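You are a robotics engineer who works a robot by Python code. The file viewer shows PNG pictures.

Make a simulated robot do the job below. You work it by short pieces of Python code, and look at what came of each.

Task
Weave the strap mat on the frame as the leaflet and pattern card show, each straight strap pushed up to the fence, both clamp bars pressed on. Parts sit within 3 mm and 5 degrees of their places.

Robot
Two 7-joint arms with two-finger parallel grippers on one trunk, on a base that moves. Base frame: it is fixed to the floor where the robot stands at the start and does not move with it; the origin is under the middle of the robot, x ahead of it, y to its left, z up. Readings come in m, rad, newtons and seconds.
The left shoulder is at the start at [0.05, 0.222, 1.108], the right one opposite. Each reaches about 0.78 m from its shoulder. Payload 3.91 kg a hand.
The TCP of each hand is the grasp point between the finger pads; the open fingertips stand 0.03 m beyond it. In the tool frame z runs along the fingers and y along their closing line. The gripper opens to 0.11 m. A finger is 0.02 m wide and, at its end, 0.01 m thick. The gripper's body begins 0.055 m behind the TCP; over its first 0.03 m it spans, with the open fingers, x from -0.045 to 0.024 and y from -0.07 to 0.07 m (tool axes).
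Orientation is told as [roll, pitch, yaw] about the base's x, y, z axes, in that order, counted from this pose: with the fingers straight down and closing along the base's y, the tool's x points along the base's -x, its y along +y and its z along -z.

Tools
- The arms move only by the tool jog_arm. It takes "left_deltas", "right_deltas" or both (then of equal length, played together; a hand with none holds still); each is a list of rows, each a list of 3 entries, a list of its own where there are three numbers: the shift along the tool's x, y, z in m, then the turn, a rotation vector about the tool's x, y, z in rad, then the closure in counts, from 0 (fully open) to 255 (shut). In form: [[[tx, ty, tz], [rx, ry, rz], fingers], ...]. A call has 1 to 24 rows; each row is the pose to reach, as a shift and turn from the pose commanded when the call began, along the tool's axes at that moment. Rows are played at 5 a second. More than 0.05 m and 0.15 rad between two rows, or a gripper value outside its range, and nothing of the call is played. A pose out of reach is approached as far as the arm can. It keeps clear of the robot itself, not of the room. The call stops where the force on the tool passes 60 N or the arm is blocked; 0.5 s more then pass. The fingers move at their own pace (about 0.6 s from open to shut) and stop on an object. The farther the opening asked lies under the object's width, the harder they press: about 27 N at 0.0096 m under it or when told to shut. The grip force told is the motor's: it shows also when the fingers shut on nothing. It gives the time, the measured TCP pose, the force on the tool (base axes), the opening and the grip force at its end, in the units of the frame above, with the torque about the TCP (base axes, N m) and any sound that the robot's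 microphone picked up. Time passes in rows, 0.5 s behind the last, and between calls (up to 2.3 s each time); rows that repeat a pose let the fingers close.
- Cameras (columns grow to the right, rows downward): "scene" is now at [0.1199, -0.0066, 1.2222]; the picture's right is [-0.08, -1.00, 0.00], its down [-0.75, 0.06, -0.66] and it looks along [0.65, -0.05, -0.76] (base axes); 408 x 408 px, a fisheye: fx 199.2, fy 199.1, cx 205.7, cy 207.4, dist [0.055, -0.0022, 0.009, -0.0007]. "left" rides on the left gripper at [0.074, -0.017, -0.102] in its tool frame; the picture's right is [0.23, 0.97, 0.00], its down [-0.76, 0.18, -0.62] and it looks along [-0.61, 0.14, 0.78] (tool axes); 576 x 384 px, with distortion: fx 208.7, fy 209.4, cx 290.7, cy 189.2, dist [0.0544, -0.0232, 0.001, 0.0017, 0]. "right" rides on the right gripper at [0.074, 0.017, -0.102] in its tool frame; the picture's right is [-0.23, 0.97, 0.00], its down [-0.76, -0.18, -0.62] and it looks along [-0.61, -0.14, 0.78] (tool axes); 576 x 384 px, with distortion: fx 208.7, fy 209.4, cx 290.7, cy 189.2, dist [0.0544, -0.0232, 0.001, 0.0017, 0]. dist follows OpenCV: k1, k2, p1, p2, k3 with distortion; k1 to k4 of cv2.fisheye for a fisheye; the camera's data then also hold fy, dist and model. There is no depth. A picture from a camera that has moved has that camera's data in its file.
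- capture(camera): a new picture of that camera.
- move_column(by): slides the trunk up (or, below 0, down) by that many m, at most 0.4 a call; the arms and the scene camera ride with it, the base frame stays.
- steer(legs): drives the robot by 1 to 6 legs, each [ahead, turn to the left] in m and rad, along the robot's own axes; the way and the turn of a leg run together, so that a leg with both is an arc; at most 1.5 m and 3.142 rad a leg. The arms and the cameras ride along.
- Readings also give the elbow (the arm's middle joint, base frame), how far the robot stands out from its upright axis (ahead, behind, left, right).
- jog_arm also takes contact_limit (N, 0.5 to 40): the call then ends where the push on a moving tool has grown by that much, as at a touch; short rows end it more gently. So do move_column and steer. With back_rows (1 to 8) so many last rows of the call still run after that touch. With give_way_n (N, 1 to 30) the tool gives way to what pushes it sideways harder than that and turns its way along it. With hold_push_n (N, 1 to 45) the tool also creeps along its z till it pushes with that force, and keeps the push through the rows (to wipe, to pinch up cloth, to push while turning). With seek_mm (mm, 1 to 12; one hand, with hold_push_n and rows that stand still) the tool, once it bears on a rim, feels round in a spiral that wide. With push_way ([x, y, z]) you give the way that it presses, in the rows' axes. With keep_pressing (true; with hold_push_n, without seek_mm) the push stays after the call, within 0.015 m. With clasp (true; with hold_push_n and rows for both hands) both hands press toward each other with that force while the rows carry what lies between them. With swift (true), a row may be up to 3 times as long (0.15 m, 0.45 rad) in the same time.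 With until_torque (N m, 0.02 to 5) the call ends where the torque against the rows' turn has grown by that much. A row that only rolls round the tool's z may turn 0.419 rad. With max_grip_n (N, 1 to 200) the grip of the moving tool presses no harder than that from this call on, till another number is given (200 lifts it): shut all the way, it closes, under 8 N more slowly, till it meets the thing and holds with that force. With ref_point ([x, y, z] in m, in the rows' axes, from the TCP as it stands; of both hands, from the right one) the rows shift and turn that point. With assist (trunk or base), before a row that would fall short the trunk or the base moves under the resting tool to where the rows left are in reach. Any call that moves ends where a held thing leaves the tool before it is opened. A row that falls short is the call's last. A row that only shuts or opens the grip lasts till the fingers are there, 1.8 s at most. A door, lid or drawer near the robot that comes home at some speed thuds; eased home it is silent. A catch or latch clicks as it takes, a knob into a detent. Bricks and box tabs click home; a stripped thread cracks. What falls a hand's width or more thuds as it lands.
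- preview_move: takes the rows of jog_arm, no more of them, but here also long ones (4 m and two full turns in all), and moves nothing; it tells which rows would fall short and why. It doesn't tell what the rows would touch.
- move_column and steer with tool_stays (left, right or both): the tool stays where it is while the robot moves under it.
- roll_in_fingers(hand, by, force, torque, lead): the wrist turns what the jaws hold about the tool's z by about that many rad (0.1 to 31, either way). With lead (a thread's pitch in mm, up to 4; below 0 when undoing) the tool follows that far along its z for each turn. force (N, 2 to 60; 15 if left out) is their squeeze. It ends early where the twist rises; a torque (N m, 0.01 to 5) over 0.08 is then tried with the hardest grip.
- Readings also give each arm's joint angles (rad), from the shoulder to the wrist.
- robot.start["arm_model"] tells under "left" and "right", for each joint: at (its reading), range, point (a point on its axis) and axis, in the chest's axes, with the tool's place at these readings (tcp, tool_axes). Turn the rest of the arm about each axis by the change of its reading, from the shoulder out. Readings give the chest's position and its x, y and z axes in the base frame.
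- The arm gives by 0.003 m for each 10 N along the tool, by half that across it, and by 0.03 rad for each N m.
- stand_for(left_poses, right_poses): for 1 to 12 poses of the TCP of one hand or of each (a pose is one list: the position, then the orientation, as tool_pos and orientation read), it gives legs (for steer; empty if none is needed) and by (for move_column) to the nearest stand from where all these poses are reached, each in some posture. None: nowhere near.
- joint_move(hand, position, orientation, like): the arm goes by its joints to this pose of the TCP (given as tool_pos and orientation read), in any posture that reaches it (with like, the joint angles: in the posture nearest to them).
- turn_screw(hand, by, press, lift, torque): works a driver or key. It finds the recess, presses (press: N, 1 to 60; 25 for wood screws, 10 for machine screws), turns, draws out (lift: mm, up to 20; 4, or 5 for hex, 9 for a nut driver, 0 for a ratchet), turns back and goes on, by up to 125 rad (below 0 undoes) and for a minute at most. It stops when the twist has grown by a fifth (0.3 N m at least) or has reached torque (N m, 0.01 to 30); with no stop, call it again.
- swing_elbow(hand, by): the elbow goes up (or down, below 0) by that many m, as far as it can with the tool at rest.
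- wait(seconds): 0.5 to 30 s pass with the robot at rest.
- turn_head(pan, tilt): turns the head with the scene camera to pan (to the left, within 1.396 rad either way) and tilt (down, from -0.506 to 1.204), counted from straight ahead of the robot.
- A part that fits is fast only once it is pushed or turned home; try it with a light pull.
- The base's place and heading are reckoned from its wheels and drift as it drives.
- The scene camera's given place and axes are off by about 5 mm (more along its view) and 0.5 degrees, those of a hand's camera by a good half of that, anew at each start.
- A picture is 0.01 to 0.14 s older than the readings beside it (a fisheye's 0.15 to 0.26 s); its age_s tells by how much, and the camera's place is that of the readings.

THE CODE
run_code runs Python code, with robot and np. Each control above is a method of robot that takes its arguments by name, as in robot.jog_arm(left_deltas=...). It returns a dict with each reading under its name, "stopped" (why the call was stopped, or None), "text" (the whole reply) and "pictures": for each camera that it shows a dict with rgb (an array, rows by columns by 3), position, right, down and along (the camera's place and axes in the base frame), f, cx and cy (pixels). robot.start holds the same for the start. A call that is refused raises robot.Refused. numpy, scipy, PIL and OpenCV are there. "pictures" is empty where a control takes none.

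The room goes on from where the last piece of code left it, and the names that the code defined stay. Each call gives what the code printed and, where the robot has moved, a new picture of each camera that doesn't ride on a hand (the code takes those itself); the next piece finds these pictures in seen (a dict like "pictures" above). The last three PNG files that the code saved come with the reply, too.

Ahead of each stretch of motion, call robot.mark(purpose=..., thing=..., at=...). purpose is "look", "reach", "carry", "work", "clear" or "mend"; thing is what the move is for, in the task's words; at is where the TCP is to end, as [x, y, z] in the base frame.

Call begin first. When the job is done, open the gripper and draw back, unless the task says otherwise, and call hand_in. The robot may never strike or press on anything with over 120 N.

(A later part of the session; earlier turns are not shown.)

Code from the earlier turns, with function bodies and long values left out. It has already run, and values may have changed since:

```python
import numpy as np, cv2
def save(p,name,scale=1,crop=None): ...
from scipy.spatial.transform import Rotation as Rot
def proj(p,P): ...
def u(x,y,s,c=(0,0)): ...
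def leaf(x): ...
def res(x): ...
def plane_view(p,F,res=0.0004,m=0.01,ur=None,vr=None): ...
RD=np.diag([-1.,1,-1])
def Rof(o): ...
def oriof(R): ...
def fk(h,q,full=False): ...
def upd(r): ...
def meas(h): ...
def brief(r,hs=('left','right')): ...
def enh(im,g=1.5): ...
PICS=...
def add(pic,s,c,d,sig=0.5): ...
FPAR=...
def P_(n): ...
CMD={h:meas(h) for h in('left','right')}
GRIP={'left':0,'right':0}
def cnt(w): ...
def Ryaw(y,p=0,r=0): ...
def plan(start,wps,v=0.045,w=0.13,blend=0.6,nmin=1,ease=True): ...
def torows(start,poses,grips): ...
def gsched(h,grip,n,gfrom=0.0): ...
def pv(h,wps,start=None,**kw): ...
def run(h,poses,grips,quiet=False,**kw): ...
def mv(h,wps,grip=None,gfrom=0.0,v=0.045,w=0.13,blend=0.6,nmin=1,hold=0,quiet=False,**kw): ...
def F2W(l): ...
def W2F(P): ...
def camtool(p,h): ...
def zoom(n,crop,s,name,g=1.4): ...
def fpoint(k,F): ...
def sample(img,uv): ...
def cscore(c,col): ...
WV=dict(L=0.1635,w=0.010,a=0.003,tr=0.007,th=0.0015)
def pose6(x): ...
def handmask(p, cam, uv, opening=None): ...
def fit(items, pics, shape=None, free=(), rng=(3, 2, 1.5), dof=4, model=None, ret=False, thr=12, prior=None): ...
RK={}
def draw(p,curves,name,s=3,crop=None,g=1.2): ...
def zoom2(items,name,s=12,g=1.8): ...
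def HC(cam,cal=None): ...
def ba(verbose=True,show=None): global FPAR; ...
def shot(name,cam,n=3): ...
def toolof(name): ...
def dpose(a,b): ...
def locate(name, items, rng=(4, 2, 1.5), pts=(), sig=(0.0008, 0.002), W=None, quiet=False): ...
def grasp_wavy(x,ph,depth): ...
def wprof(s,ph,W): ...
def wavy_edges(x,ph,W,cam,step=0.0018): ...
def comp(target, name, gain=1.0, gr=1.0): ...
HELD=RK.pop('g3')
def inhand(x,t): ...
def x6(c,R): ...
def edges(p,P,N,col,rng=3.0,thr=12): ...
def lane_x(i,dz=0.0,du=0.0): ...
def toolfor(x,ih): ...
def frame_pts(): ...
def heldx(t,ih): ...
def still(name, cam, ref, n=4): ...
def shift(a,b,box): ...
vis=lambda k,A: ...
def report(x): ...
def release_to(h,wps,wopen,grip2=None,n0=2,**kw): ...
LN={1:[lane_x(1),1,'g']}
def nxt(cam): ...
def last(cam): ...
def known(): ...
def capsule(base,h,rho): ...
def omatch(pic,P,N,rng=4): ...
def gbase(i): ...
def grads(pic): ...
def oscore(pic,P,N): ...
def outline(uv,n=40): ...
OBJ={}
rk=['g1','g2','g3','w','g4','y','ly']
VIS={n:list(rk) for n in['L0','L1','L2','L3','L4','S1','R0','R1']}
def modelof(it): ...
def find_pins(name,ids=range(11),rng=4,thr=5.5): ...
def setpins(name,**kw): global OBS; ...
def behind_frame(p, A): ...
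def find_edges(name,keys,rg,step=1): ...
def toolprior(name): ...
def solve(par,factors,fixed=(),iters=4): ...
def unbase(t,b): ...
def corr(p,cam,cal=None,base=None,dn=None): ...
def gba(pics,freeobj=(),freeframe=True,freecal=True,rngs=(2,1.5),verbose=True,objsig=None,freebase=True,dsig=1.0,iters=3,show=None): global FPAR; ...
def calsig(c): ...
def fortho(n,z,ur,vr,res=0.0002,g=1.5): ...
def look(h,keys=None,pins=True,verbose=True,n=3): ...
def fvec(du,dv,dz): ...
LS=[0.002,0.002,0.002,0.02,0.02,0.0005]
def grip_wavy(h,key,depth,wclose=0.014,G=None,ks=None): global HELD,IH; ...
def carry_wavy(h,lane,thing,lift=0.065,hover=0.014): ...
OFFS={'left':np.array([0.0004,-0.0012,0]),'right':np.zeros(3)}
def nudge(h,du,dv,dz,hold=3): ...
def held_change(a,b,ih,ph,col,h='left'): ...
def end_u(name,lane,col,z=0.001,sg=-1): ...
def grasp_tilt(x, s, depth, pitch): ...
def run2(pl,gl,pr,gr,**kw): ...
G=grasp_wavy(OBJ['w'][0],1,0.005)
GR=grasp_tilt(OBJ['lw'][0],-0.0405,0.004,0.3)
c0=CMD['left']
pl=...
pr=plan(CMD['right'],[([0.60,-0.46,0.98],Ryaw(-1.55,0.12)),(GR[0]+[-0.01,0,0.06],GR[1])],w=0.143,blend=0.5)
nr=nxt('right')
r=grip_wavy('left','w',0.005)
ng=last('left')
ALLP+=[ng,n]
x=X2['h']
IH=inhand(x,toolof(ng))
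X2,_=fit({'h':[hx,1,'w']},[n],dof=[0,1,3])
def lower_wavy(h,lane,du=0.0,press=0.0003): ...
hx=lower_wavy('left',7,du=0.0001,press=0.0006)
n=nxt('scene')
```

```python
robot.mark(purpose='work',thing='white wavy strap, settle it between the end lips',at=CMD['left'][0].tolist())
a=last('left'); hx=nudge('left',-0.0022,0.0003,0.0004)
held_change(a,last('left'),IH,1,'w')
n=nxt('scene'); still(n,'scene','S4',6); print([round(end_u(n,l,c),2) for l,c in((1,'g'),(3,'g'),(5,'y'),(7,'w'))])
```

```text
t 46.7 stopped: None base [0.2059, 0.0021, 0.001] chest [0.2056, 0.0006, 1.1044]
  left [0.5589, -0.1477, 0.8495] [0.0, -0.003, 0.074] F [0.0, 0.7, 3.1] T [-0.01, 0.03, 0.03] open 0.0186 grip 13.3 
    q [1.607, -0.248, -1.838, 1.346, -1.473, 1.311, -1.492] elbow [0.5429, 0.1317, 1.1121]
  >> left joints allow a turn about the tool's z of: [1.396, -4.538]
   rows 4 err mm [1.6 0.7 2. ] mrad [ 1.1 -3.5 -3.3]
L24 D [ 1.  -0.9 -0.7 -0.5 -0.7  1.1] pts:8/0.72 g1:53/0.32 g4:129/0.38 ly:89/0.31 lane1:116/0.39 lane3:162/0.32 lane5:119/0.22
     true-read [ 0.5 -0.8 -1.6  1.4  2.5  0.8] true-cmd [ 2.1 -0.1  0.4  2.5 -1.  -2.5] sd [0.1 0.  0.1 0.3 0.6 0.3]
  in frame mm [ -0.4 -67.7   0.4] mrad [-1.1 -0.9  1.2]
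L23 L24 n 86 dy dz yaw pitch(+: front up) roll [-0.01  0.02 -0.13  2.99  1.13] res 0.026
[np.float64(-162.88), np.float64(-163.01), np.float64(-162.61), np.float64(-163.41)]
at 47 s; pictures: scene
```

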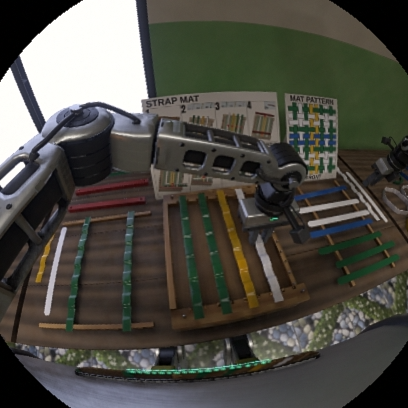

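```python
LN[7]=OBJ['lane7']=[lane_x(7,du=0.0001),1,'w']
G=grasp_wavy(OBJ['lane1'][0],1,0.005); c0=CMD['left']
robot.mark(purpose='mend',thing='green wavy strap in lane 1, front end on the lip',at=G[0].tolist())
r=release_to('left',[(c0[0]+[0,0,0.024],c0[1],0.02),(G[0]+[0,0,0.022]-OFFS['left'],G[1]),(G[0]+[0,0,0.012]-OFFS['left'],G[1],0.02)],0.027,blend=0.4)
n=look('left'); ALLP+=['L24',n]
sd=gba(ALLP,rk+['lane1','lane3','lane5','lane7'],objsig={'lane%d'%i:LS for i in(1,3,5,7)},rngs=(2,1.5),show=[n])
```

```text
t 49.2 stopped: None base [0.2059, 0.0021, 0.001] chest [0.2064, 0.0003, 1.1051]
  left [0.5466, 0.0168, 0.8615] [0.0, -0.003, 0.074] F [-0.1, 0.2, -0.3] T [0.0, 0.0, -0.03] open 0.0263 grip 0.0 
    q [1.719, 0.29, -1.902, 1.96, -1.548, 1.251, -1.426] elbow [0.5454, 0.2894, 1.1404]
  >> left joints allow a turn about the tool's z of: [1.571, -4.363]
   rows 9 err mm [ 0.9  2.5 -0.3] mrad [ 0.2 -3.  -3.6]
L25 D [ 1.1 -0.8 -0.3  0.5  0.3 -0. ] pts:2/3.32 g1:150/0.17 g4:219/0.31 ly:147/0.17 lane1:114/0.47 lane3:116/0.88 lane5:87/1.62 lane7:101/0.50
     true-read [-0.5 -2.  -0.5  0.4  3.4 -0.2] true-cmd [ 0.4  0.5 -0.8  0.6  0.4 -3.8] sd [0.1 0.  0.  0.1 0.3 0.3]
x=0.5679(0.4) y=-0.0798(0.2) yaw=0.0802(0.8) z=0.8201(0.7) pitch=0.0270(0.0) gp=0.0270(0.0) gv=-0.1125(0.1) gz=0.0012(0.3) pu=0.1432(0.1) pz=0.0023(0.3) pv=-0.0001(0.1) cu=0.1566(0.1) cv=0.1226(0.2) cz=0.0103(0.4) ri=0.1393(0.1) ro=0.1762(0.2) vl=0.1479(0.2) vr=0.1359(0.3) li=0.1642(0.2) lv=0.1080(0.3) lz=0.0008(0.5) fi=0.1361(0.3) fz=0.0083(0.4) flz=-0.0132(0.7) gi=-0.1072(0.6) tz=0.0299(0.5) tw=0.0097(0.1) to=-0.0003(0.3)
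scene [-0.5 -1.   3.9  0.2  2.3  7.1 -0.  -0.  -0.   0.  -0.  -0.   0.   0. ] 
   sd [0.8 0.9 1.  1.8 1.7 1.8 0.1 0.  0.1 0.1 0.1 0.1 0.  0. ]
left [ 1.4  0.9  6.   0.8  6.1 -1.8 -0.   0.  -0.   0.   0.   0.  -0.   0. ] 
   sd [0.2 0.3 0.7 0.5 0.7 0.7 0.1 0.  0.1 0.1 0.1 0.  0.  0. ]
right [ 3.2 -2.2  0.3 -1.2 -1.   1.5  0.   0.   0.   0.   0.   0.  -0.   0. ] 
   sd [0.2 0.4 0.8 1.2 1.2 1.1 0.1 0.  0.1 0.1 0.1 0.1 0.  0. ]
bias {'g': -0.05, 'w': 0.03, 'y': -0.03, 'b': 0.0, 'r': 0.0} {'g': 0.01, 'w': 0.09, 'y': 0.03, 'b': 0.0, 'r': 0.0}
L25 D [ 0.5 -0.5  0.2 -1.1 -1.9 -0.8] pts:2/0.42 g1:150/0.19 g4:218/0.31 ly:147/0.23 lane1:115/0.42 lane3:116/0.47 lane5:126/0.27 lane7:105/0.46
     true-read [-0.9 -1.9  0.1 -1.1  1.3 -0.9] true-cmd [-0.   0.6 -0.3 -0.9 -1.7 -4.5] sd [0.2 0.1 0.1 0.4 0.5 0.4]
g1 [ 0.532   0.3074  0.7894  0.0756 -0.0004 -0.0006] frame [ -4.7 388.8 -30.7] [-4.6 -0.4 -0.6] sd [0.4 0.2 0.7 0.9 0.4 0.5]
g2 [0.5347 0.2723 0.7895 0.0767 0.0002 0.0003] frame [ -4.9 353.6 -30.6] [-3.4  0.2  0.3] sd [0.4 0.2 0.7 0.9 0.4 0.5]
g3 [0.5375 0.2373 0.7896 0.0771 0.0004 0.0001] frame [ -4.9 318.5 -30.5] [-3.1  0.4  0.1] sd [0.4 0.2 0.7 0.9 0.4 0.5]
w [ 0.5403  0.2023  0.7896  0.0774 -0.0001 -0.0004] frame [ -4.9 283.3 -30.5] [-2.8 -0.1 -0.4] sd [0.4 0.2 0.6 0.8 0.3 0.5]
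g4 [0.543  0.1673 0.7894 0.0779 0.0007 0.0008] frame [ -5.  248.3 -30.8] [-2.3  0.7  0.8] sd [0.4 0.2 0.6 0.8 0.3 0.5]
y [ 0.5448  0.1174  0.7893  0.0707 -0.0003 -0.0008] frame [ -7.2 198.4 -30.8] [-9.5 -0.3 -0.8] sd [0.4 0.2 0.6 0.8 0.3 0.5]
ly [ 0.6485  0.4487  0.7799  0.0731 -0.0007 -0.0006] frame [122.6 520.3 -40.2] [-7.1 -0.7 -0.6] sd [0.5 0.3 0.7 1.1 0.4 0.5]
lane1 [0.5597 0.0143 0.8221 0.0771 0.0035 0.0002] frame [-0.6 94.4  2. ] [-3.1  3.5  0.2] sd [0.4 0.2 0.6 0.8 0.5 0.5]
lane3 [ 0.5643 -0.0392  0.8211  0.0805 -0.0004 -0.0001] frame [-0.3 40.7  1. ] [ 0.4 -0.4 -0.1] sd [0.4 0.2 0.6 0.9 0.6 0.5]
lane5 [ 0.5698 -0.0933  0.8212  0.0793 -0.0011 -0.0002] frame [  0.8 -13.7   1.1] [-0.9 -1.1 -0.2] sd [0.4 0.2 0.7 0.9 1.  0.5]
lane7 [ 0.5716 -0.1451  0.8234  0.0688  0.0036 -0.0001] frame [ -1.6 -65.4   3.3] [-11.4   3.6  -0.1] sd [0.5 0.5 0.8 5.8 5.7 0.5]
at 49 s; pictures: scene
```

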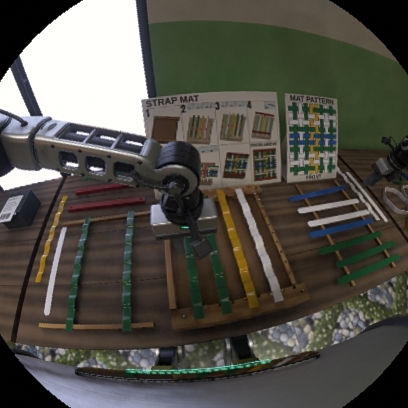

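```python
OBJ['lane7'][0]=lane_x(7,du=0.0,dz=0.0004)
x=OBJ['lane1'][0].copy(); G=grasp_wavy(np.array([*x[:3],FPAR['yaw']-0.001,0,0]),1,0.005); C=comp(G,last('left'),1,0.8)
poses=plan(CMD['left'],[C],v=0.006,blend=0.3)
r=run('left',poses+[C]*3,[GRIP['left']]*(len(poses)+1)+[cnt(0.014)]*2)
HELD=OBJ['lane1']; KS=['g1','g4','ly','lane3','lane5','lane7']
n=look('left',KS); t=toolof(n); IH=inhand(x,t); print(IH[0]); report(heldx(t,IH)); a=n
c0=CMD['left']; r=mv('left',[(c0[0]+fvec(0.0013,0,-0.0017),c0[1])],v=0.004,hold=3)
n=look('left',KS); hx=heldx(toolof(n),IH); report(hx); held_change(a,n,IH,1,'g')
n=nxt('scene'); still(n,'scene','S4',6); print([round(end_u(n,l,c),2) for l,c in((1,'g'),(3,'g'),(5,'y'),(7,'w'))])
```

```text
t 50.9 stopped: None base [0.2059, 0.0021, 0.001] chest [0.2064, 0.0003, 1.1051]
  left [0.5462, 0.013, 0.8488] [0.003, 0.0, 0.08] F [0.6, 1.0, 0.0] T [0.0, 0.02, 0.01] open 0.0184 grip 13.7 
    q [1.695, 0.279, -1.918, 1.944, -1.573, 1.237, -1.414] elbow [0.5479, 0.2863, 1.1361]
  >> left joints allow a turn about the tool's z of: [1.571, -4.363]
   rows 6 err mm [-0.1  0.4 -0.7] mrad [ 2.3 -1.1 -2.8]
L26 D [-0.8  0.6  0.1  0.5 -0.4  1.3] pts:2/1.72 g1:135/0.26 g4:191/0.33 ly:126/0.26 lane3:116/0.52 lane5:114/0.44 lane7:83/1.45
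     true-read [ 0.1  0.6  1.  -2.1 -0.9  1.5] true-cmd [ 0.1  1.   0.3  0.1 -2.  -1.3] sd [0.1 0.  0.  0.2 0.3 0.3]
[-0.0134 -0.0004  0.0277]
  in frame mm [-0.6 94.4  2. ] mrad [-3.1  3.5  0.2]
t 51.8 stopped: None base [0.2059, 0.0021, 0.001] chest [0.2061, 0.0003, 1.1051]
  left [0.5472, 0.013, 0.8494] [0.001, -0.001, 0.082] F [-1.3, 1.2, 1.9] T [0.03, -0.05, 0.02] open 0.0184 grip 13.4 
    q [1.693, 0.278, -1.92, 1.939, -1.574, 1.237, -1.417] elbow [0.5479, 0.2863, 1.1361]
  >> left joints allow a turn about the tool's z of: [1.571, -4.363]
   rows 4 err mm [-0.4  0.3  1.6] mrad [ 0.3 -2.3 -0.8]
L27 D [-0.4 -1.3  0.7 -0.6 -0.   0.4] pts:2/1.01 g1:135/0.17 g4:192/0.33 ly:127/0.28 lane3:116/0.50 lane5:114/0.39 lane7:88/1.51
     true-read [ 0.5  0.5 -0.5  0.5 -1.1  0.1] true-cmd [ 0.1  0.8  1.1  0.8 -3.4 -0.7] sd [0.1 0.  0.  0.2 0.3 0.3]
  in frame mm [ 0.7 94.2  1.1] mrad [-2.5  2.1  0.8]
L26 L27 n 85 dy dz yaw pitch(+: front up) roll [-0.01  0.13 -0.03 -5.13  1.72] res 0.065
[np.float64(-161.51), np.float64(-162.78), np.float64(-162.67), np.float64(-163.39)]
at 52 s; pictures: scene
```

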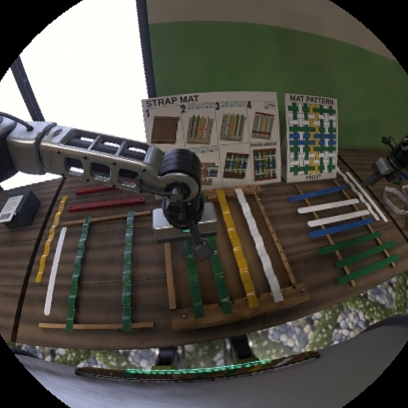

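```python
OBJ['lane1'][0]=lane_x(1,du=0.0008,dz=0.0004)
G=grasp_wavy(OBJ['g4'][0],-1,0.0027); c0=CMD['left']
robot.mark(purpose='reach',thing='green wavy strap for lane 8',at=G[0].tolist())
r=release_to('left',[(c0[0]+[0,0,0.04],c0[1],0.025),(np.array([*G[0][:2],c0[0][2]+0.04]),G[1]),(G[0]+[0,0,0.02],G[1],0.025)],0.027,blend=0.5)
n=look('left'); ALLP+=['L27',n]
VIS['L25'].remove('lane1')
for k in ALLP:
    if k!=n and 'lane1' in VIS.get(k,[]): VIS[k]=[('lane1old' if a=='lane1' else a) for a in VIS[k]]
OBJ['lane1old']=[np.array([0.5597,0.0143,0.8221,0.0771,0.0035,0]),1,'g']
```

```text
t 54.9 stopped: None base [0.2059, 0.0021, 0.001] chest [0.2068, 0.0002, 1.1082]
  left [0.5559, 0.1683, 0.8387] [0.001, 0.004, 0.081] F [-0.2, -0.5, -1.1] T [-0.01, -0.04, 0.01] open 0.0266 grip 0.1 
    q [1.723, 0.806, -2.044, 2.142, -1.677, 1.21, -1.731] elbow [0.4741, 0.4242, 1.1321]
  >> left joints allow a turn about the tool's z of: [1.222, -4.712]
   rows 11 err mm [-0.6 -0.1 -0.1] mrad [0.7 4.1 3.1]
L28 D [ 0.8  0.2 -0.7 -1.3 -1.4  0.2] g1:182/0.39 g4:126/0.40 ly:138/0.31 lane1:75/0.40 lane3:30/0.50
     true-read [ 1.   0.7  0.  -0.1 -0.7 -0.5] true-cmd [ 0.4  0.6 -0.1  0.6  3.3  2.6] sd [0.1 0.  0.  0.2 0.4 0.3]
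at 55 s; pictures: scene
```

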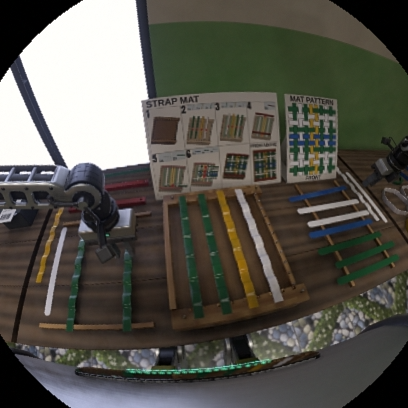

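```python
def grip_shallow(h,key,G,wclose=0.013,v=0.012):
    global HELD,IH
    C=comp(G,last(h),1,0.7); r=mv(h,[C],v=v,blend=0.4,contact_limit=None) if False else mv(h,[C],v=v,blend=0.4)
    n=look(h); e=dpose(toolof(n),G); print('aim',e)
    C2=(C[0]-np.array([0,0,e[2]/1000*(abs(e[2])>0.45)]),C[1])
    r=run(h,[C2]*3,[cnt(wclose)]*3)
    HELD=OBJ[key]; RK.pop(key,None); n=look(h); t=toolof(n); print('aim',dpose(t,G))
    X2,_=fit({'h':HELD},[n],dof=[1,3],rng=(3,2,1.5)); print('moved',np.round((X2['h']-HELD[0])*1000,1))
    X3,_=fit({'h':HELD},[n],dof=[0,1,3],rng=(3,2,1.5)); print('x free',np.round((X3['h']-HELD[0])*1000,1))
    x=(X2['h']+X3['h'])/2; x[4:]=0
    IH=inhand(x,t); print('in hand',IH[0],Rot.from_matrix(RD.T@IH[1]).as_rotvec()); return r
r=grip_shallow('left','g4',G)
zoom(last('left'),(220,60,380,230),6,'a.png',1.3)
```

```text
t 56.0 stopped: None base [0.2059, 0.0021, 0.001] chest [0.2068, 0.0003, 1.1081]
  left [0.5576, 0.1688, 0.8182] [0.0, -0.003, 0.078] F [-0.3, 0.3, 0.3] T [-0.03, -0.01, 0.01] open 0.0266 grip 0.0 
    q [1.677, 0.791, -2.065, 2.121, -1.735, 1.176, -1.717] elbow [0.479, 0.4204, 1.1197]
  >> left joints allow a turn about the tool's z of: [1.222, -4.712]
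   rows 3 err mm [ 1.5  1.1 -0.7] mrad [ 0.7 -0.7  1.9]
L29 D [-0.8  1.6 -0.3 -0.3 -0.8 -1.4] g1:139/0.45 g4:107/0.53 ly:114/0.30 lane1:47/0.43 lane3:10/0.06
     true-read [-0.5 -0.6  0.7  0.8  0.9 -0.4] true-cmd [ 1.1  0.5 -0.   1.4  0.3  1.5] sd [0.1 0.  0.1 0.2 0.4 0.3]
aim [ 0.6 -0.1  0.   1.  -2.1 -0.3]
t 56.9 stopped: None base [0.2059, 0.0021, 0.001] chest [0.2068, 0.0003, 1.1081]
  left [0.5564, 0.1673, 0.8187] [0.0, -0.003, 0.079] F [0.7, 0.3, 0.2] T [0.01, -0.01, -0.01] open 0.0184 grip 15.8 
    q [1.676, 0.791, -2.065, 2.124, -1.735, 1.178, -1.716] elbow [0.4767, 0.4197, 1.1213]
  >> left joints allow a turn about the tool's z of: [1.222, -4.712]
   rows 3 err mm [ 0.3 -0.4 -0.2] mrad [ 0.7 -0.7  2.9]
L30 D [-0.5 -0.5 -0.6  0.5 -0.5  2.8] g1:139/0.43 ly:115/0.13 lane1:47/0.38 lane3:11/0.35
     true-read [ 0.1  0.8  0.1  1.2  1.3 -0.9] true-cmd [ 0.5  0.3 -0.1  1.9  0.7  2. ] sd [0.1 0.1 0.1 0.3 0.6 0.4]
aim [ 0.  -0.3 -0.   1.5 -1.7  0.2]
fit: {'L30': (85, 0.26)} {}
moved [ 0.  -0.2  0.   0.2  0.   0. ]
fit: {'L30': (85, 0.27)} {}
x free [ 0.1 -0.2  0.   0.2  0.   0. ]
in hand [ 0.0135 -0.      0.0294] [-0.0013  0.0018 -0.0001]
at 57 s; pictures: scene, a.png
```

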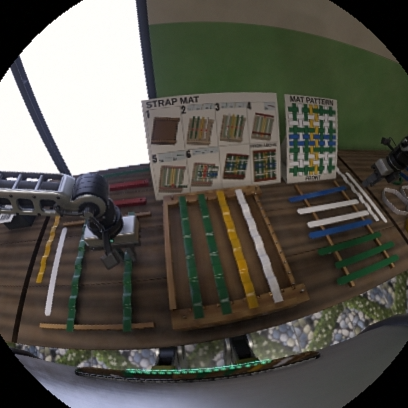

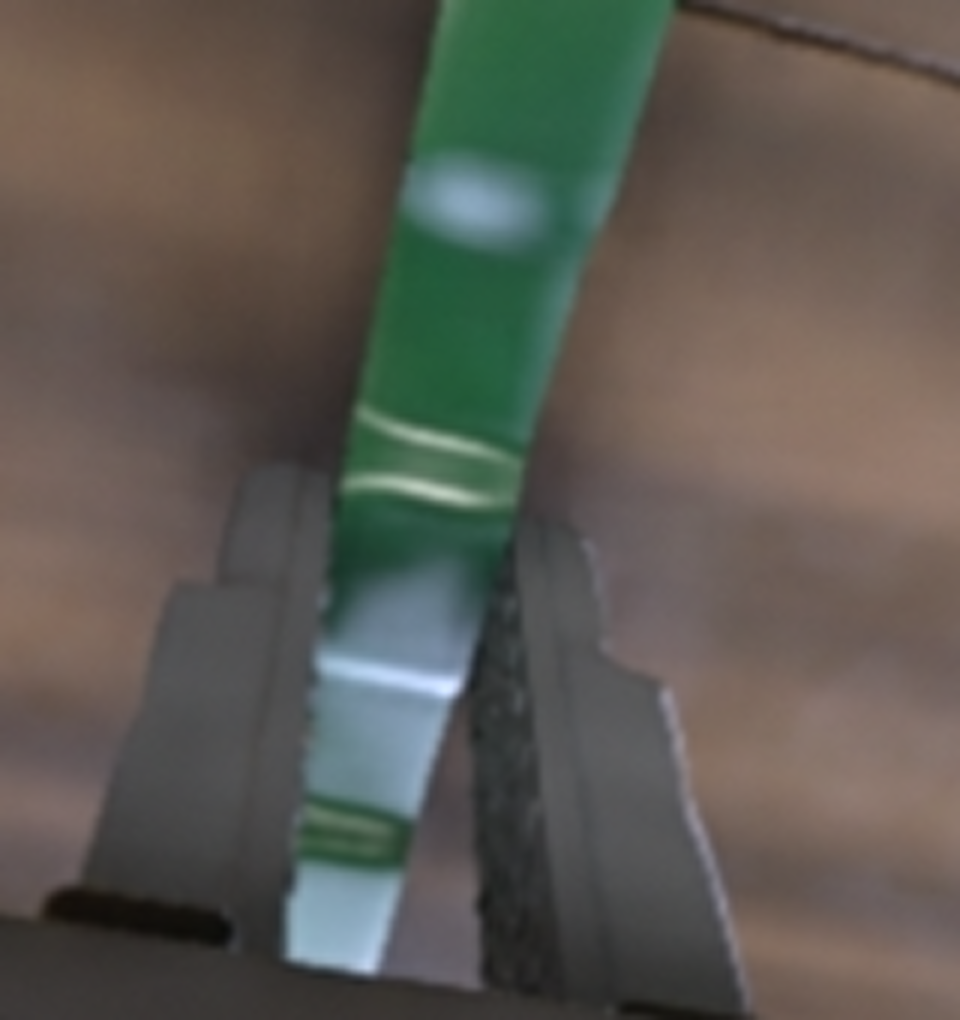

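```python
def lane_x(i,dz=0.0,du=0.0): return np.array([*F2W([du,(4.5-i)*0.027,0.001+dz]),FPAR['yaw'],0,0])
def carry_wavy(h,lane,thing,lift=0.065,hover=0.010,via=()):
    T=toolfor(lane_x(lane,du=0.00025),IH); robot.mark(purpose='carry',thing=thing,at=T[0].tolist()); c0=CMD[h]
    T=(T[0]-OFFS[h],T[1])
    r=mv(h,[(c0[0]+[0,0,lift],c0[1],0.03),*via,(T[0]+[0,0,0.04],T[1]),(T[0]+[0,0,hover],T[1],0.017)],blend=0.5)
    n=look(h); hx=heldx(toolof(n),IH); report(hx); q=P_(n)
    X2,_=fit({'h':[hx,HELD[1],HELD[2]]},[n],dof=[0,1,3]); report(X2['h'])
    draw(q,frame_pts()+[wavy_edges(hx,HELD[1],WV,q['position'])[0]],'a.png',2.5,(0,0,576,270)); return hx
OFFS['left']=np.array([0.0004,-0.0002,0]); ng=last('left')
hx=carry_wavy('left',8,'green wavy strap to lane 8')
n=last('left'); ALLP+=[ng,n]
sd=gba(ALLP,rk+['lane1old','lane1','lane3','lane5','lane7'],objsig={'lane%s'%i:LS for i in(1,3,5,7,'1old')},rngs=(2,1.5),show=[n])
report(heldx(toolof(n),IH))
```

```text
t 60.0 stopped: None base [0.2059, 0.0021, 0.001] chest [0.2072, 0.0006, 1.1051]
  left [0.5887, -0.1733, 0.8617] [0.0, -0.003, 0.078] F [0.4, -1.1, -0.9] T [-0.03, 0.0, -0.01] open 0.0184 grip 16.1 
    q [1.6, -0.344, -1.817, 1.107, -1.429, 1.354, -1.632] elbow [0.5278, 0.1028, 1.1055]
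  >> left joints allow a turn about the tool's z of: [1.222, -4.712]
   rows 13 err mm [-0.  -0.6  1.1] mrad [-1.2 -1.3 -2.2]
L31 D [ 0.7 -1.8 -1.  -1.5 -3.4  0.8] pts:6/0.58 g1:16/0.37 ly:55/0.35 lane1:130/0.49 lane3:174/0.34 lane5:159/0.32 lane7:97/0.41
     true-read [ 1.   0.4 -2.1 -0.5  0.8  0.9] true-cmd [ 1.  -0.2 -1.  -1.7 -0.5 -1.4] sd [0.2 0.  0.1 0.4 0.6 0.5]
  in frame mm [  0.8 -94.6  10. ] mrad [-1.4 -0.4 -1.8]
fit: {'L31': (86, 0.25)} {}
  in frame mm [  0.6 -94.6  10. ] mrad [-1.1 -0.4 -1.8]
x=0.5679(0.4) y=-0.0797(0.2) yaw=0.0802(0.7) z=0.8200(0.7) pitch=0.0270(0.0) gp=0.0271(0.0) gv=-0.1126(0.1) gz=0.0011(0.3) pu=0.1432(0.1) pz=0.0023(0.3) pv=-0.0001(0.1) cu=0.1567(0.1) cv=0.1226(0.2) cz=0.0104(0.4) ri=0.1394(0.1) ro=0.1763(0.2) vl=0.1480(0.2) vr=0.1360(0.3) li=0.1642(0.2) lv=0.1080(0.3) lz=0.0008(0.5) fi=0.1362(0.3) fz=0.0084(0.4) flz=-0.0132(0.7) gi=-0.1073(0.6) tz=0.0299(0.5) tw=0.0097(0.1) to=-0.0003(0.3)
scene [-0.6 -1.1  3.8  0.   2.3  7.2 -0.  -0.  -0.   0.  -0.  -0.   0.   0. ] 
   sd [0.8 0.9 1.  1.8 1.7 1.7 0.1 0.  0.1 0.1 0.1 0.1 0.  0. ]
left [ 1.4  0.9  6.   0.7  6.1 -1.7 -0.   0.  -0.   0.   0.   0.  -0.   0. ] 
   sd [0.2 0.3 0.6 0.4 0.6 0.6 0.1 0.  0.1 0.1 0.1 0.  0.  0. ]
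right [ 3.2 -2.2  0.3 -0.9 -0.8  1.6  0.   0.   0.   0.   0.   0.  -0.   0. ] 
   sd [0.2 0.3 0.7 1.2 1.2 1.1 0.1 0.  0.1 0.1 0.1 0.1 0.  0. ]
bias {'g': -0.06, 'w': 0.04, 'y': -0.04, 'b': 0.0, 'r': 0.0} {'g': 0.01, 'w': 0.09, 'y': 0.03, 'b': 0.0, 'r': 0.0}
L31 D [ 0.5 -2.1 -0.6 -1.3 -3.   1.2] pts:6/1.23 g1:16/0.27 ly:55/0.20 lane1:130/0.43 lane3:174/0.29 lane5:159/0.27 lane7:95/0.15
     true-read [ 0.8  0.1 -1.8 -0.3  1.2  1.3] true-cmd [ 0.8 -0.5 -0.6 -1.6 -0.1 -0.9] sd [0.2 0.2 0.2 0.6 0.8 0.6]
g1 [ 0.532   0.3075  0.7895  0.0753 -0.0004 -0.0009] frame [ -4.8 388.9 -30.5] [-4.9 -0.4 -0.9] sd [0.4 0.2 0.6 0.9 0.3 0.5]
g2 [0.5347 0.2724 0.7896 0.0765 0.0002 0.0003] frame [ -4.9 353.7 -30.4] [-3.6  0.2  0.3] sd [0.4 0.2 0.6 0.9 0.4 0.5]
g3 [0.5375 0.2374 0.7897 0.077  0.0004 0.0001] frame [ -4.9 318.5 -30.4] [-3.2  0.4  0.1] sd [0.4 0.2 0.6 0.9 0.4 0.5]
w [ 0.5403  0.2023  0.7897  0.0772 -0.     -0.0004] frame [ -5.  283.3 -30.3] [-2.9 -0.  -0.4] sd [0.4 0.2 0.6 0.8 0.3 0.5]
g4 [0.543  0.1674 0.7894 0.0778 0.0007 0.0008] frame [ -5.  248.3 -30.6] [-2.4  0.7  0.8] sd [0.4 0.2 0.6 0.8 0.3 0.5]
y [ 0.5448  0.1175  0.7894  0.0706 -0.0002 -0.0009] frame [ -7.2 198.4 -30.6] [-9.6 -0.2 -0.9] sd [0.4 0.2 0.6 0.8 0.3 0.5]
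ly [ 0.6485  0.4487  0.78    0.0727 -0.0008 -0.0006] frame [122.6 520.3 -40. ] [-7.5 -0.8 -0.6] sd [0.5 0.3 0.6 1.1 0.4 0.5]
lane1old [0.5596 0.0143 0.8221 0.0771 0.0036 0.0002] frame [-0.7 94.4  2.1] [-3.1  3.6  0.2] sd [0.4 0.2 0.6 0.8 0.5 0.5]
lane1 [ 0.561   0.0146  0.8214  0.0802 -0.0007  0.0001] frame [ 0.7 94.6  1.4] [ 0.1 -0.7  0.1] sd [0.4 0.2 0.6 1.4 1.  0.5]
lane3 [ 0.5642 -0.0391  0.8211  0.0803 -0.0008 -0.    ] frame [-0.5 40.8  1.1] [ 0.1 -0.8 -0. ] sd [0.4 0.2 0.6 0.8 0.5 0.5]
lane5 [ 0.5696 -0.0932  0.8212  0.0791 -0.0012 -0.0003] frame [  0.6 -13.6   1.2] [-1.  -1.2 -0.3] sd [0.4 0.2 0.6 0.8 0.8 0.5]
lane7 [ 0.573  -0.1473  0.821   0.0754 -0.0074 -0.0004] frame [ -0.4 -67.8   1. ] [-4.7 -7.4 -0.4] sd [0.4 0.2 0.6 1.1 1.1 0.5]
  in frame mm [  0.6 -94.9  10.4] mrad [-0.9  0.1 -1.6]
at 60 s; pictures: scene, a.png
```

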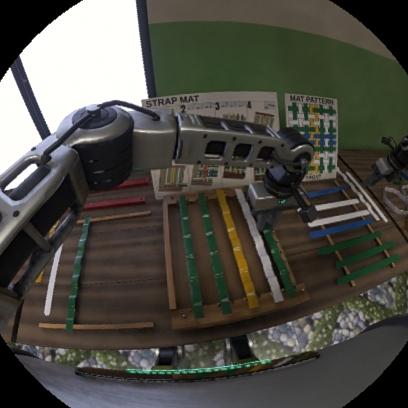

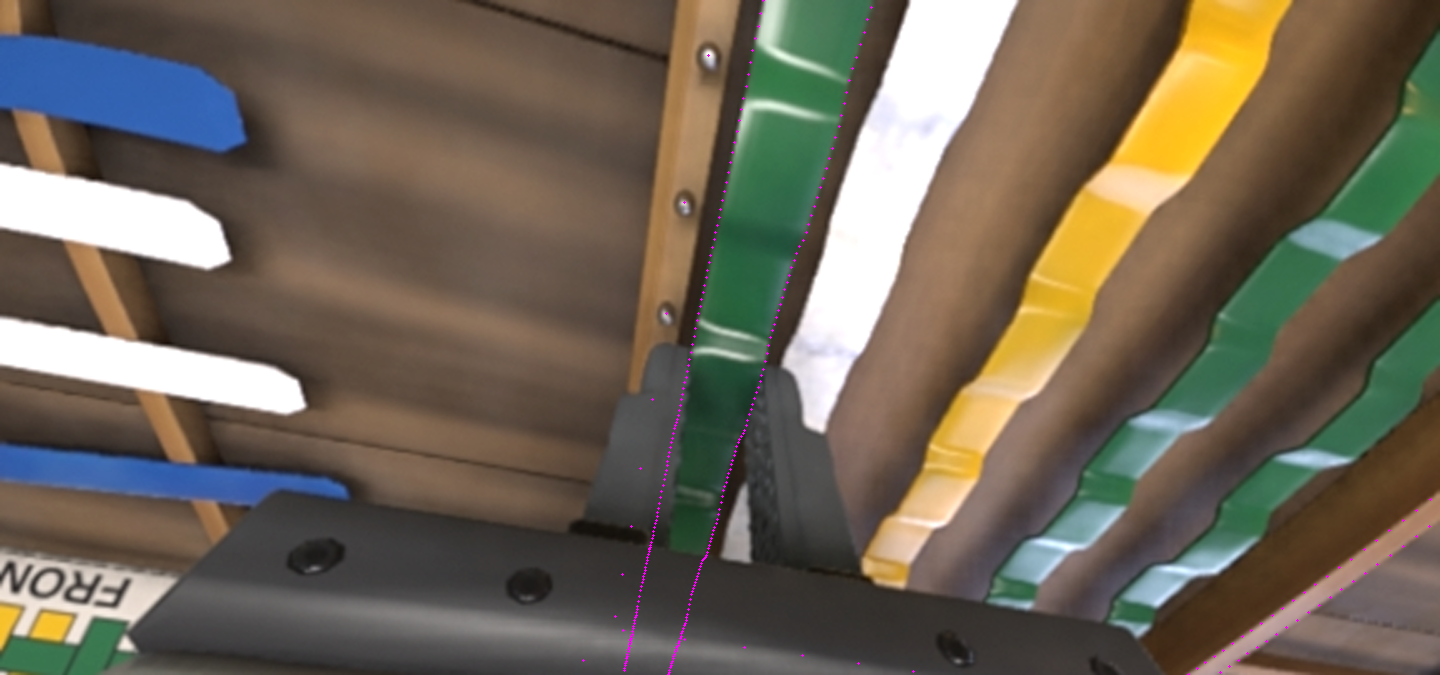

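```python
def ends(lanes):
    n=nxt('scene'); still(n,'scene','S4',6); print('front ends',{l:round(float(end_u(n,l,c)),2) for l,c in lanes})
hx=lower_wavy('left',8,du=0.0,press=0.0005)
ends(((1,'g'),(3,'g'),(5,'y'),(7,'w'),(8,'g')))
zoom(last('left'),(220,60,380,230),6,'a.png',1.3)
```

```text
t 61.3 stopped: None base [0.2059, 0.0021, 0.001] chest [0.2068, 0.0006, 1.1052]
  left [0.5888, -0.1728, 0.8545] [0.001, -0.003, 0.075] F [-0.2, -1.1, 6.6] T [0.05, -0.03, -0.02] open 0.0184 grip 16.3 
    q [1.588, -0.346, -1.827, 1.101, -1.44, 1.344, -1.634] elbow [0.5296, 0.1017, 1.1063]
  >> left joints allow a turn about the tool's z of: [1.222, -4.538]
   rows 6 err mm [ 0.7 -0.4  3.9] mrad [-1.3 -1.3 -5.9]
L32 D [ 0.7 -0.3  0.3 -1.  -0.6  2.5] pts:4/1.17 ly:45/0.27 lane1:116/0.39 lane3:156/0.36 lane5:158/0.33 lane7:87/0.18
     true-read [ 0.8 -0.5 -1.4 -0.9 -0.6  2.9] true-cmd [ 1.5 -0.9  2.5 -2.2 -1.9 -3. ] sd [0.1 0.  0.1 0.4 0.6 0.5]
  in frame mm [  0.7 -95.    3.6] mrad [-2.3 -1.8 -1.3]
fit: {'L32': (84, 0.26)} {}
  in frame mm [  0.5 -95.    3.6] mrad [-1.9 -1.8 -1.3]
front ends {1: -161.63, 3: -163.07, 5: -162.46, 7: -163.47, 8: -162.09}
at 61 s; pictures: scene, a.png
```

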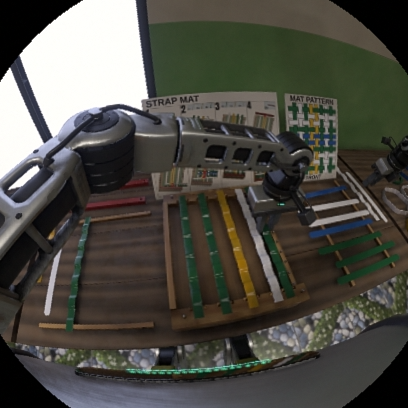

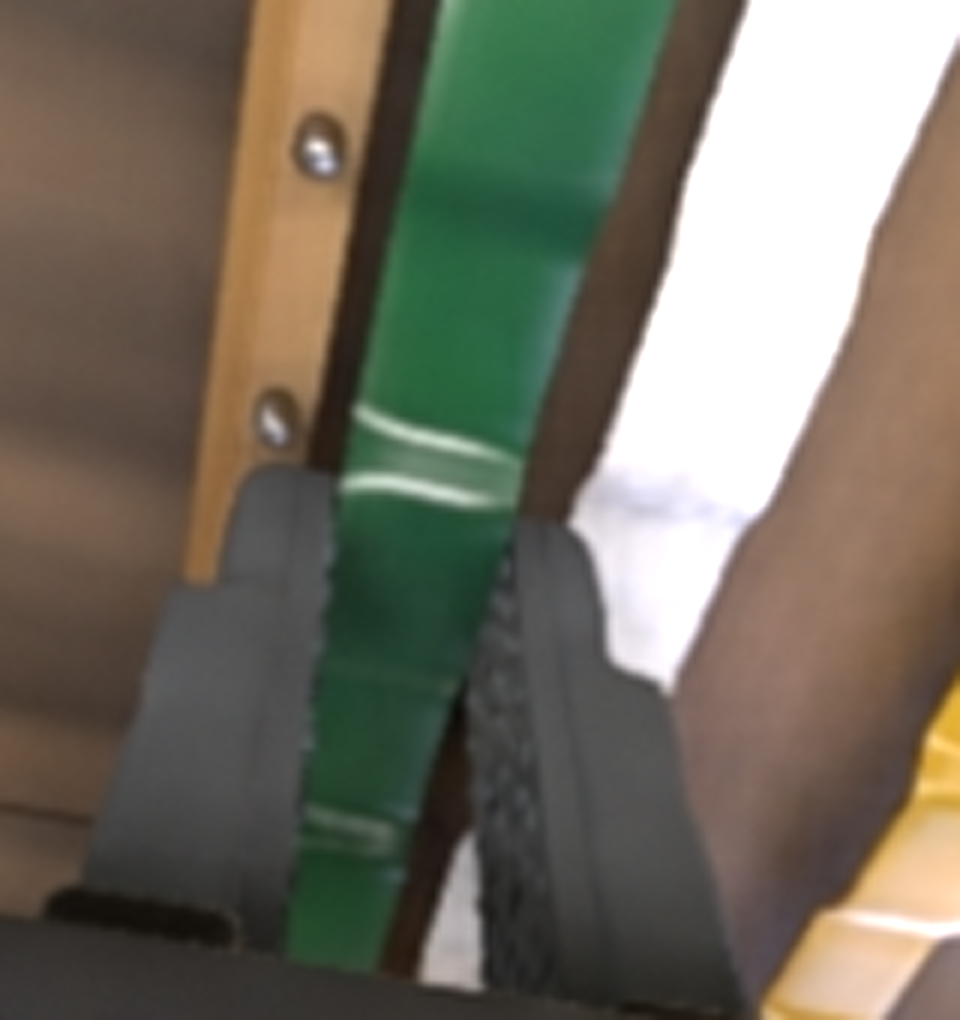

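```python
r=upd(robot.wait(seconds=1.5)); brief(r,('left',))
n=last('scene'); b,U2,V2=fortho(n,0.003,(-0.18,-0.11),(-0.14,0.0),0.0002,1.8); save(np.clip(b,0,255).astype(np.uint8),'a.png')
b,U2,V2=fortho('L13',0.001,(-0.18,-0.11),(-0.14,0.0),0.0002,1.5); c,_,_=fortho('L2',0.001,(0.11,0.18),(-0.14,0.0),0.0002,1.5)
im=np.ascontiguousarray(np.clip(np.vstack([c,b]),0,255).astype(np.uint8))
for v in(-0.0845,-0.1045,-0.0575,-0.0775): x=int(round(-v/0.0002)); cv2.line(im,(x,0),(x,699),(0,255,255),1)
save(im,'b.png',2)
```

```text
t 62.8 stopped: None base [0.2059, 0.0021, 0.001] chest [0.2069, 0.0006, 1.1051]
  left [0.5888, -0.1728, 0.8544] [-0.001, -0.003, 0.078] F [0.4, -1.1, 6.8] T [0.08, -0.04, 0.01] open 0.0184 grip 16.4 
    q [1.588, -0.347, -1.827, 1.101, -1.44, 1.344, -1.634] elbow [0.5296, 0.1017, 1.1063]
at 63 s; pictures: scene, a.png, b.png
```

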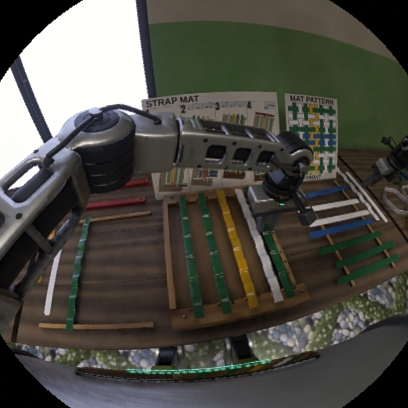

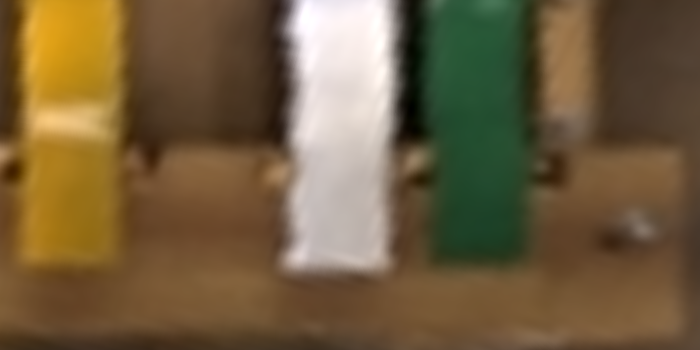

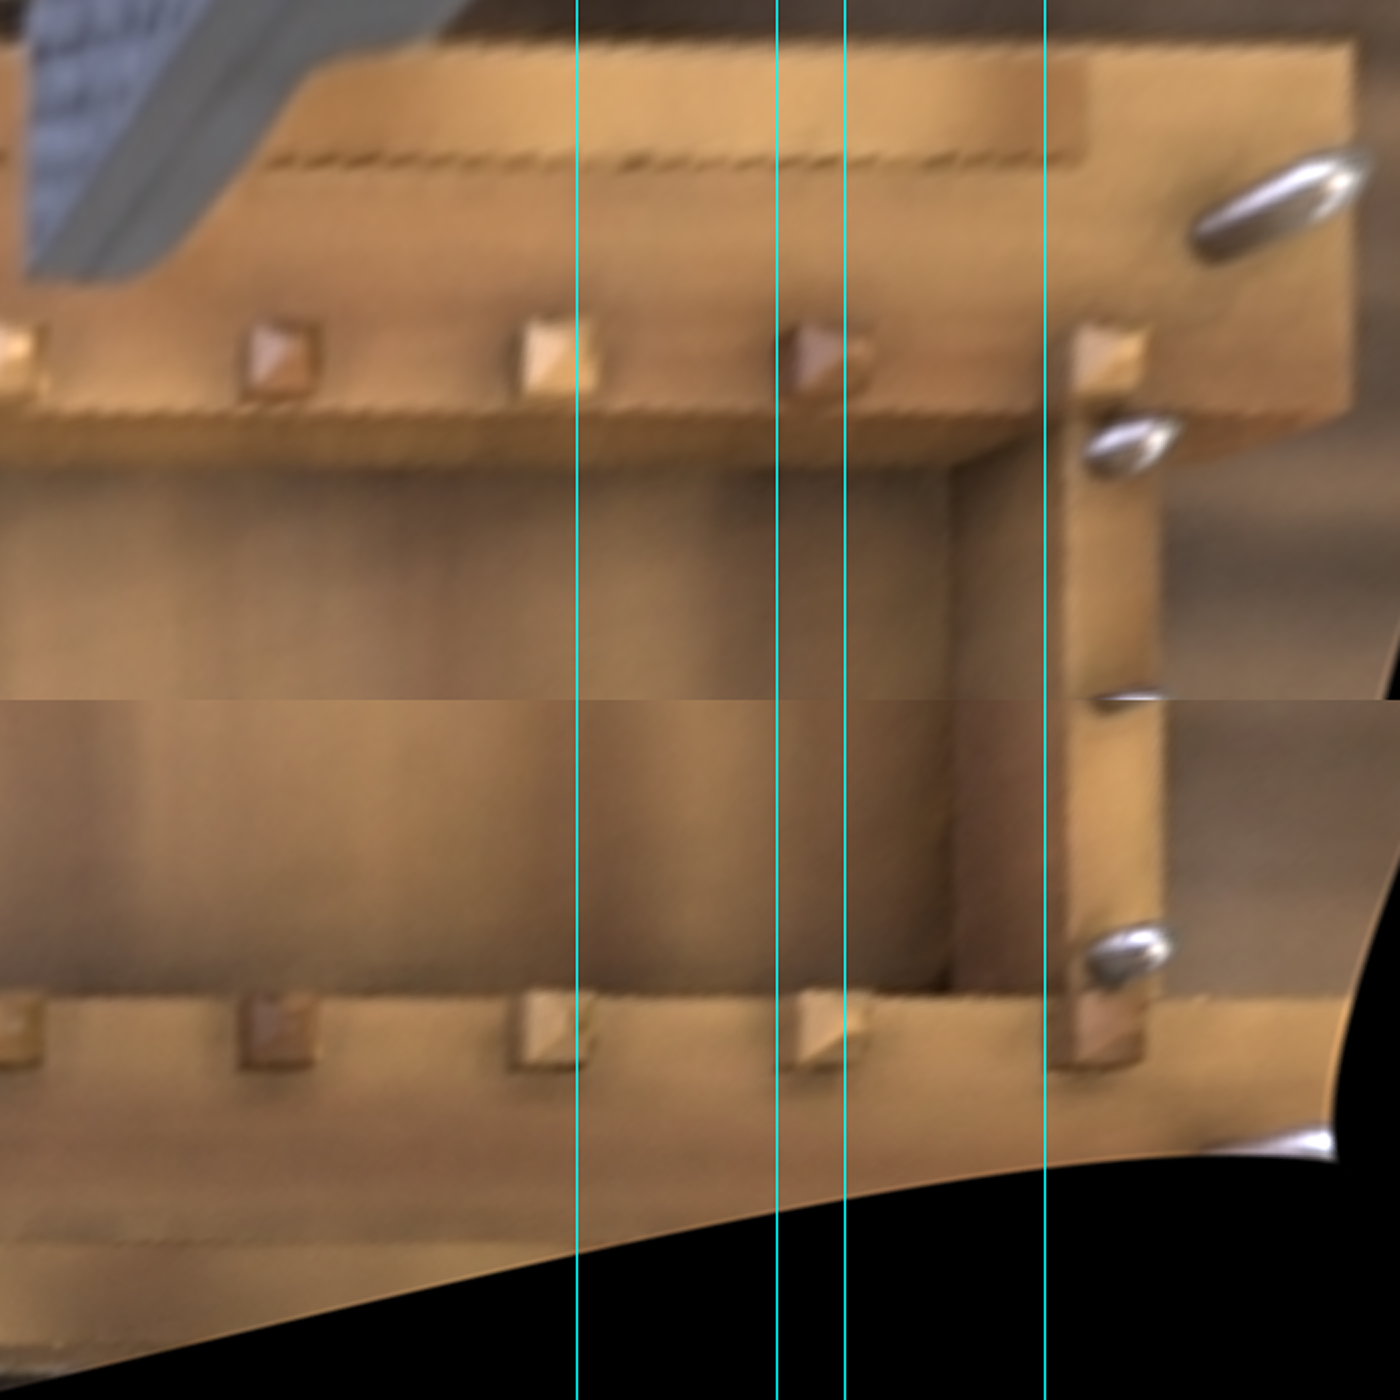

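```python
zoom2([('L13',(240,120,290,180)),('L13',(290,130,340,190))],'a.png',14,2.0)
zoom2([('L25',(240,120,290,180)),('L25',(290,130,340,190))],'b.png',14,2.0)
zoom2([('L32',(245,120,295,180)),('L32',(285,130,335,190))],'c.png',14,2.0)
for n in('L13','L25','L32'):
    op=PICS[n][0]['opening']; print(n,op,np.round(proj(HC('left'),np.array([[a*0.0097,s*(op/2+FPAR['to']),0.03] for s in(-1,1) for a in(1,-1)])),1).tolist())
```

```text
L13 0.0256 [[272.0, 138.3], [267.2, 163.1], [308.6, 146.3], [301.0, 169.9]]
L25 0.0263 [[271.5, 138.2], [266.7, 163.0], [309.1, 146.4], [301.5, 170.0]]
L32 0.0184 [[277.4, 139.5], [272.2, 164.1], [303.5, 145.2], [296.3, 169.0]]
at 63 s; pictures: a.png, b.png, c.png
```

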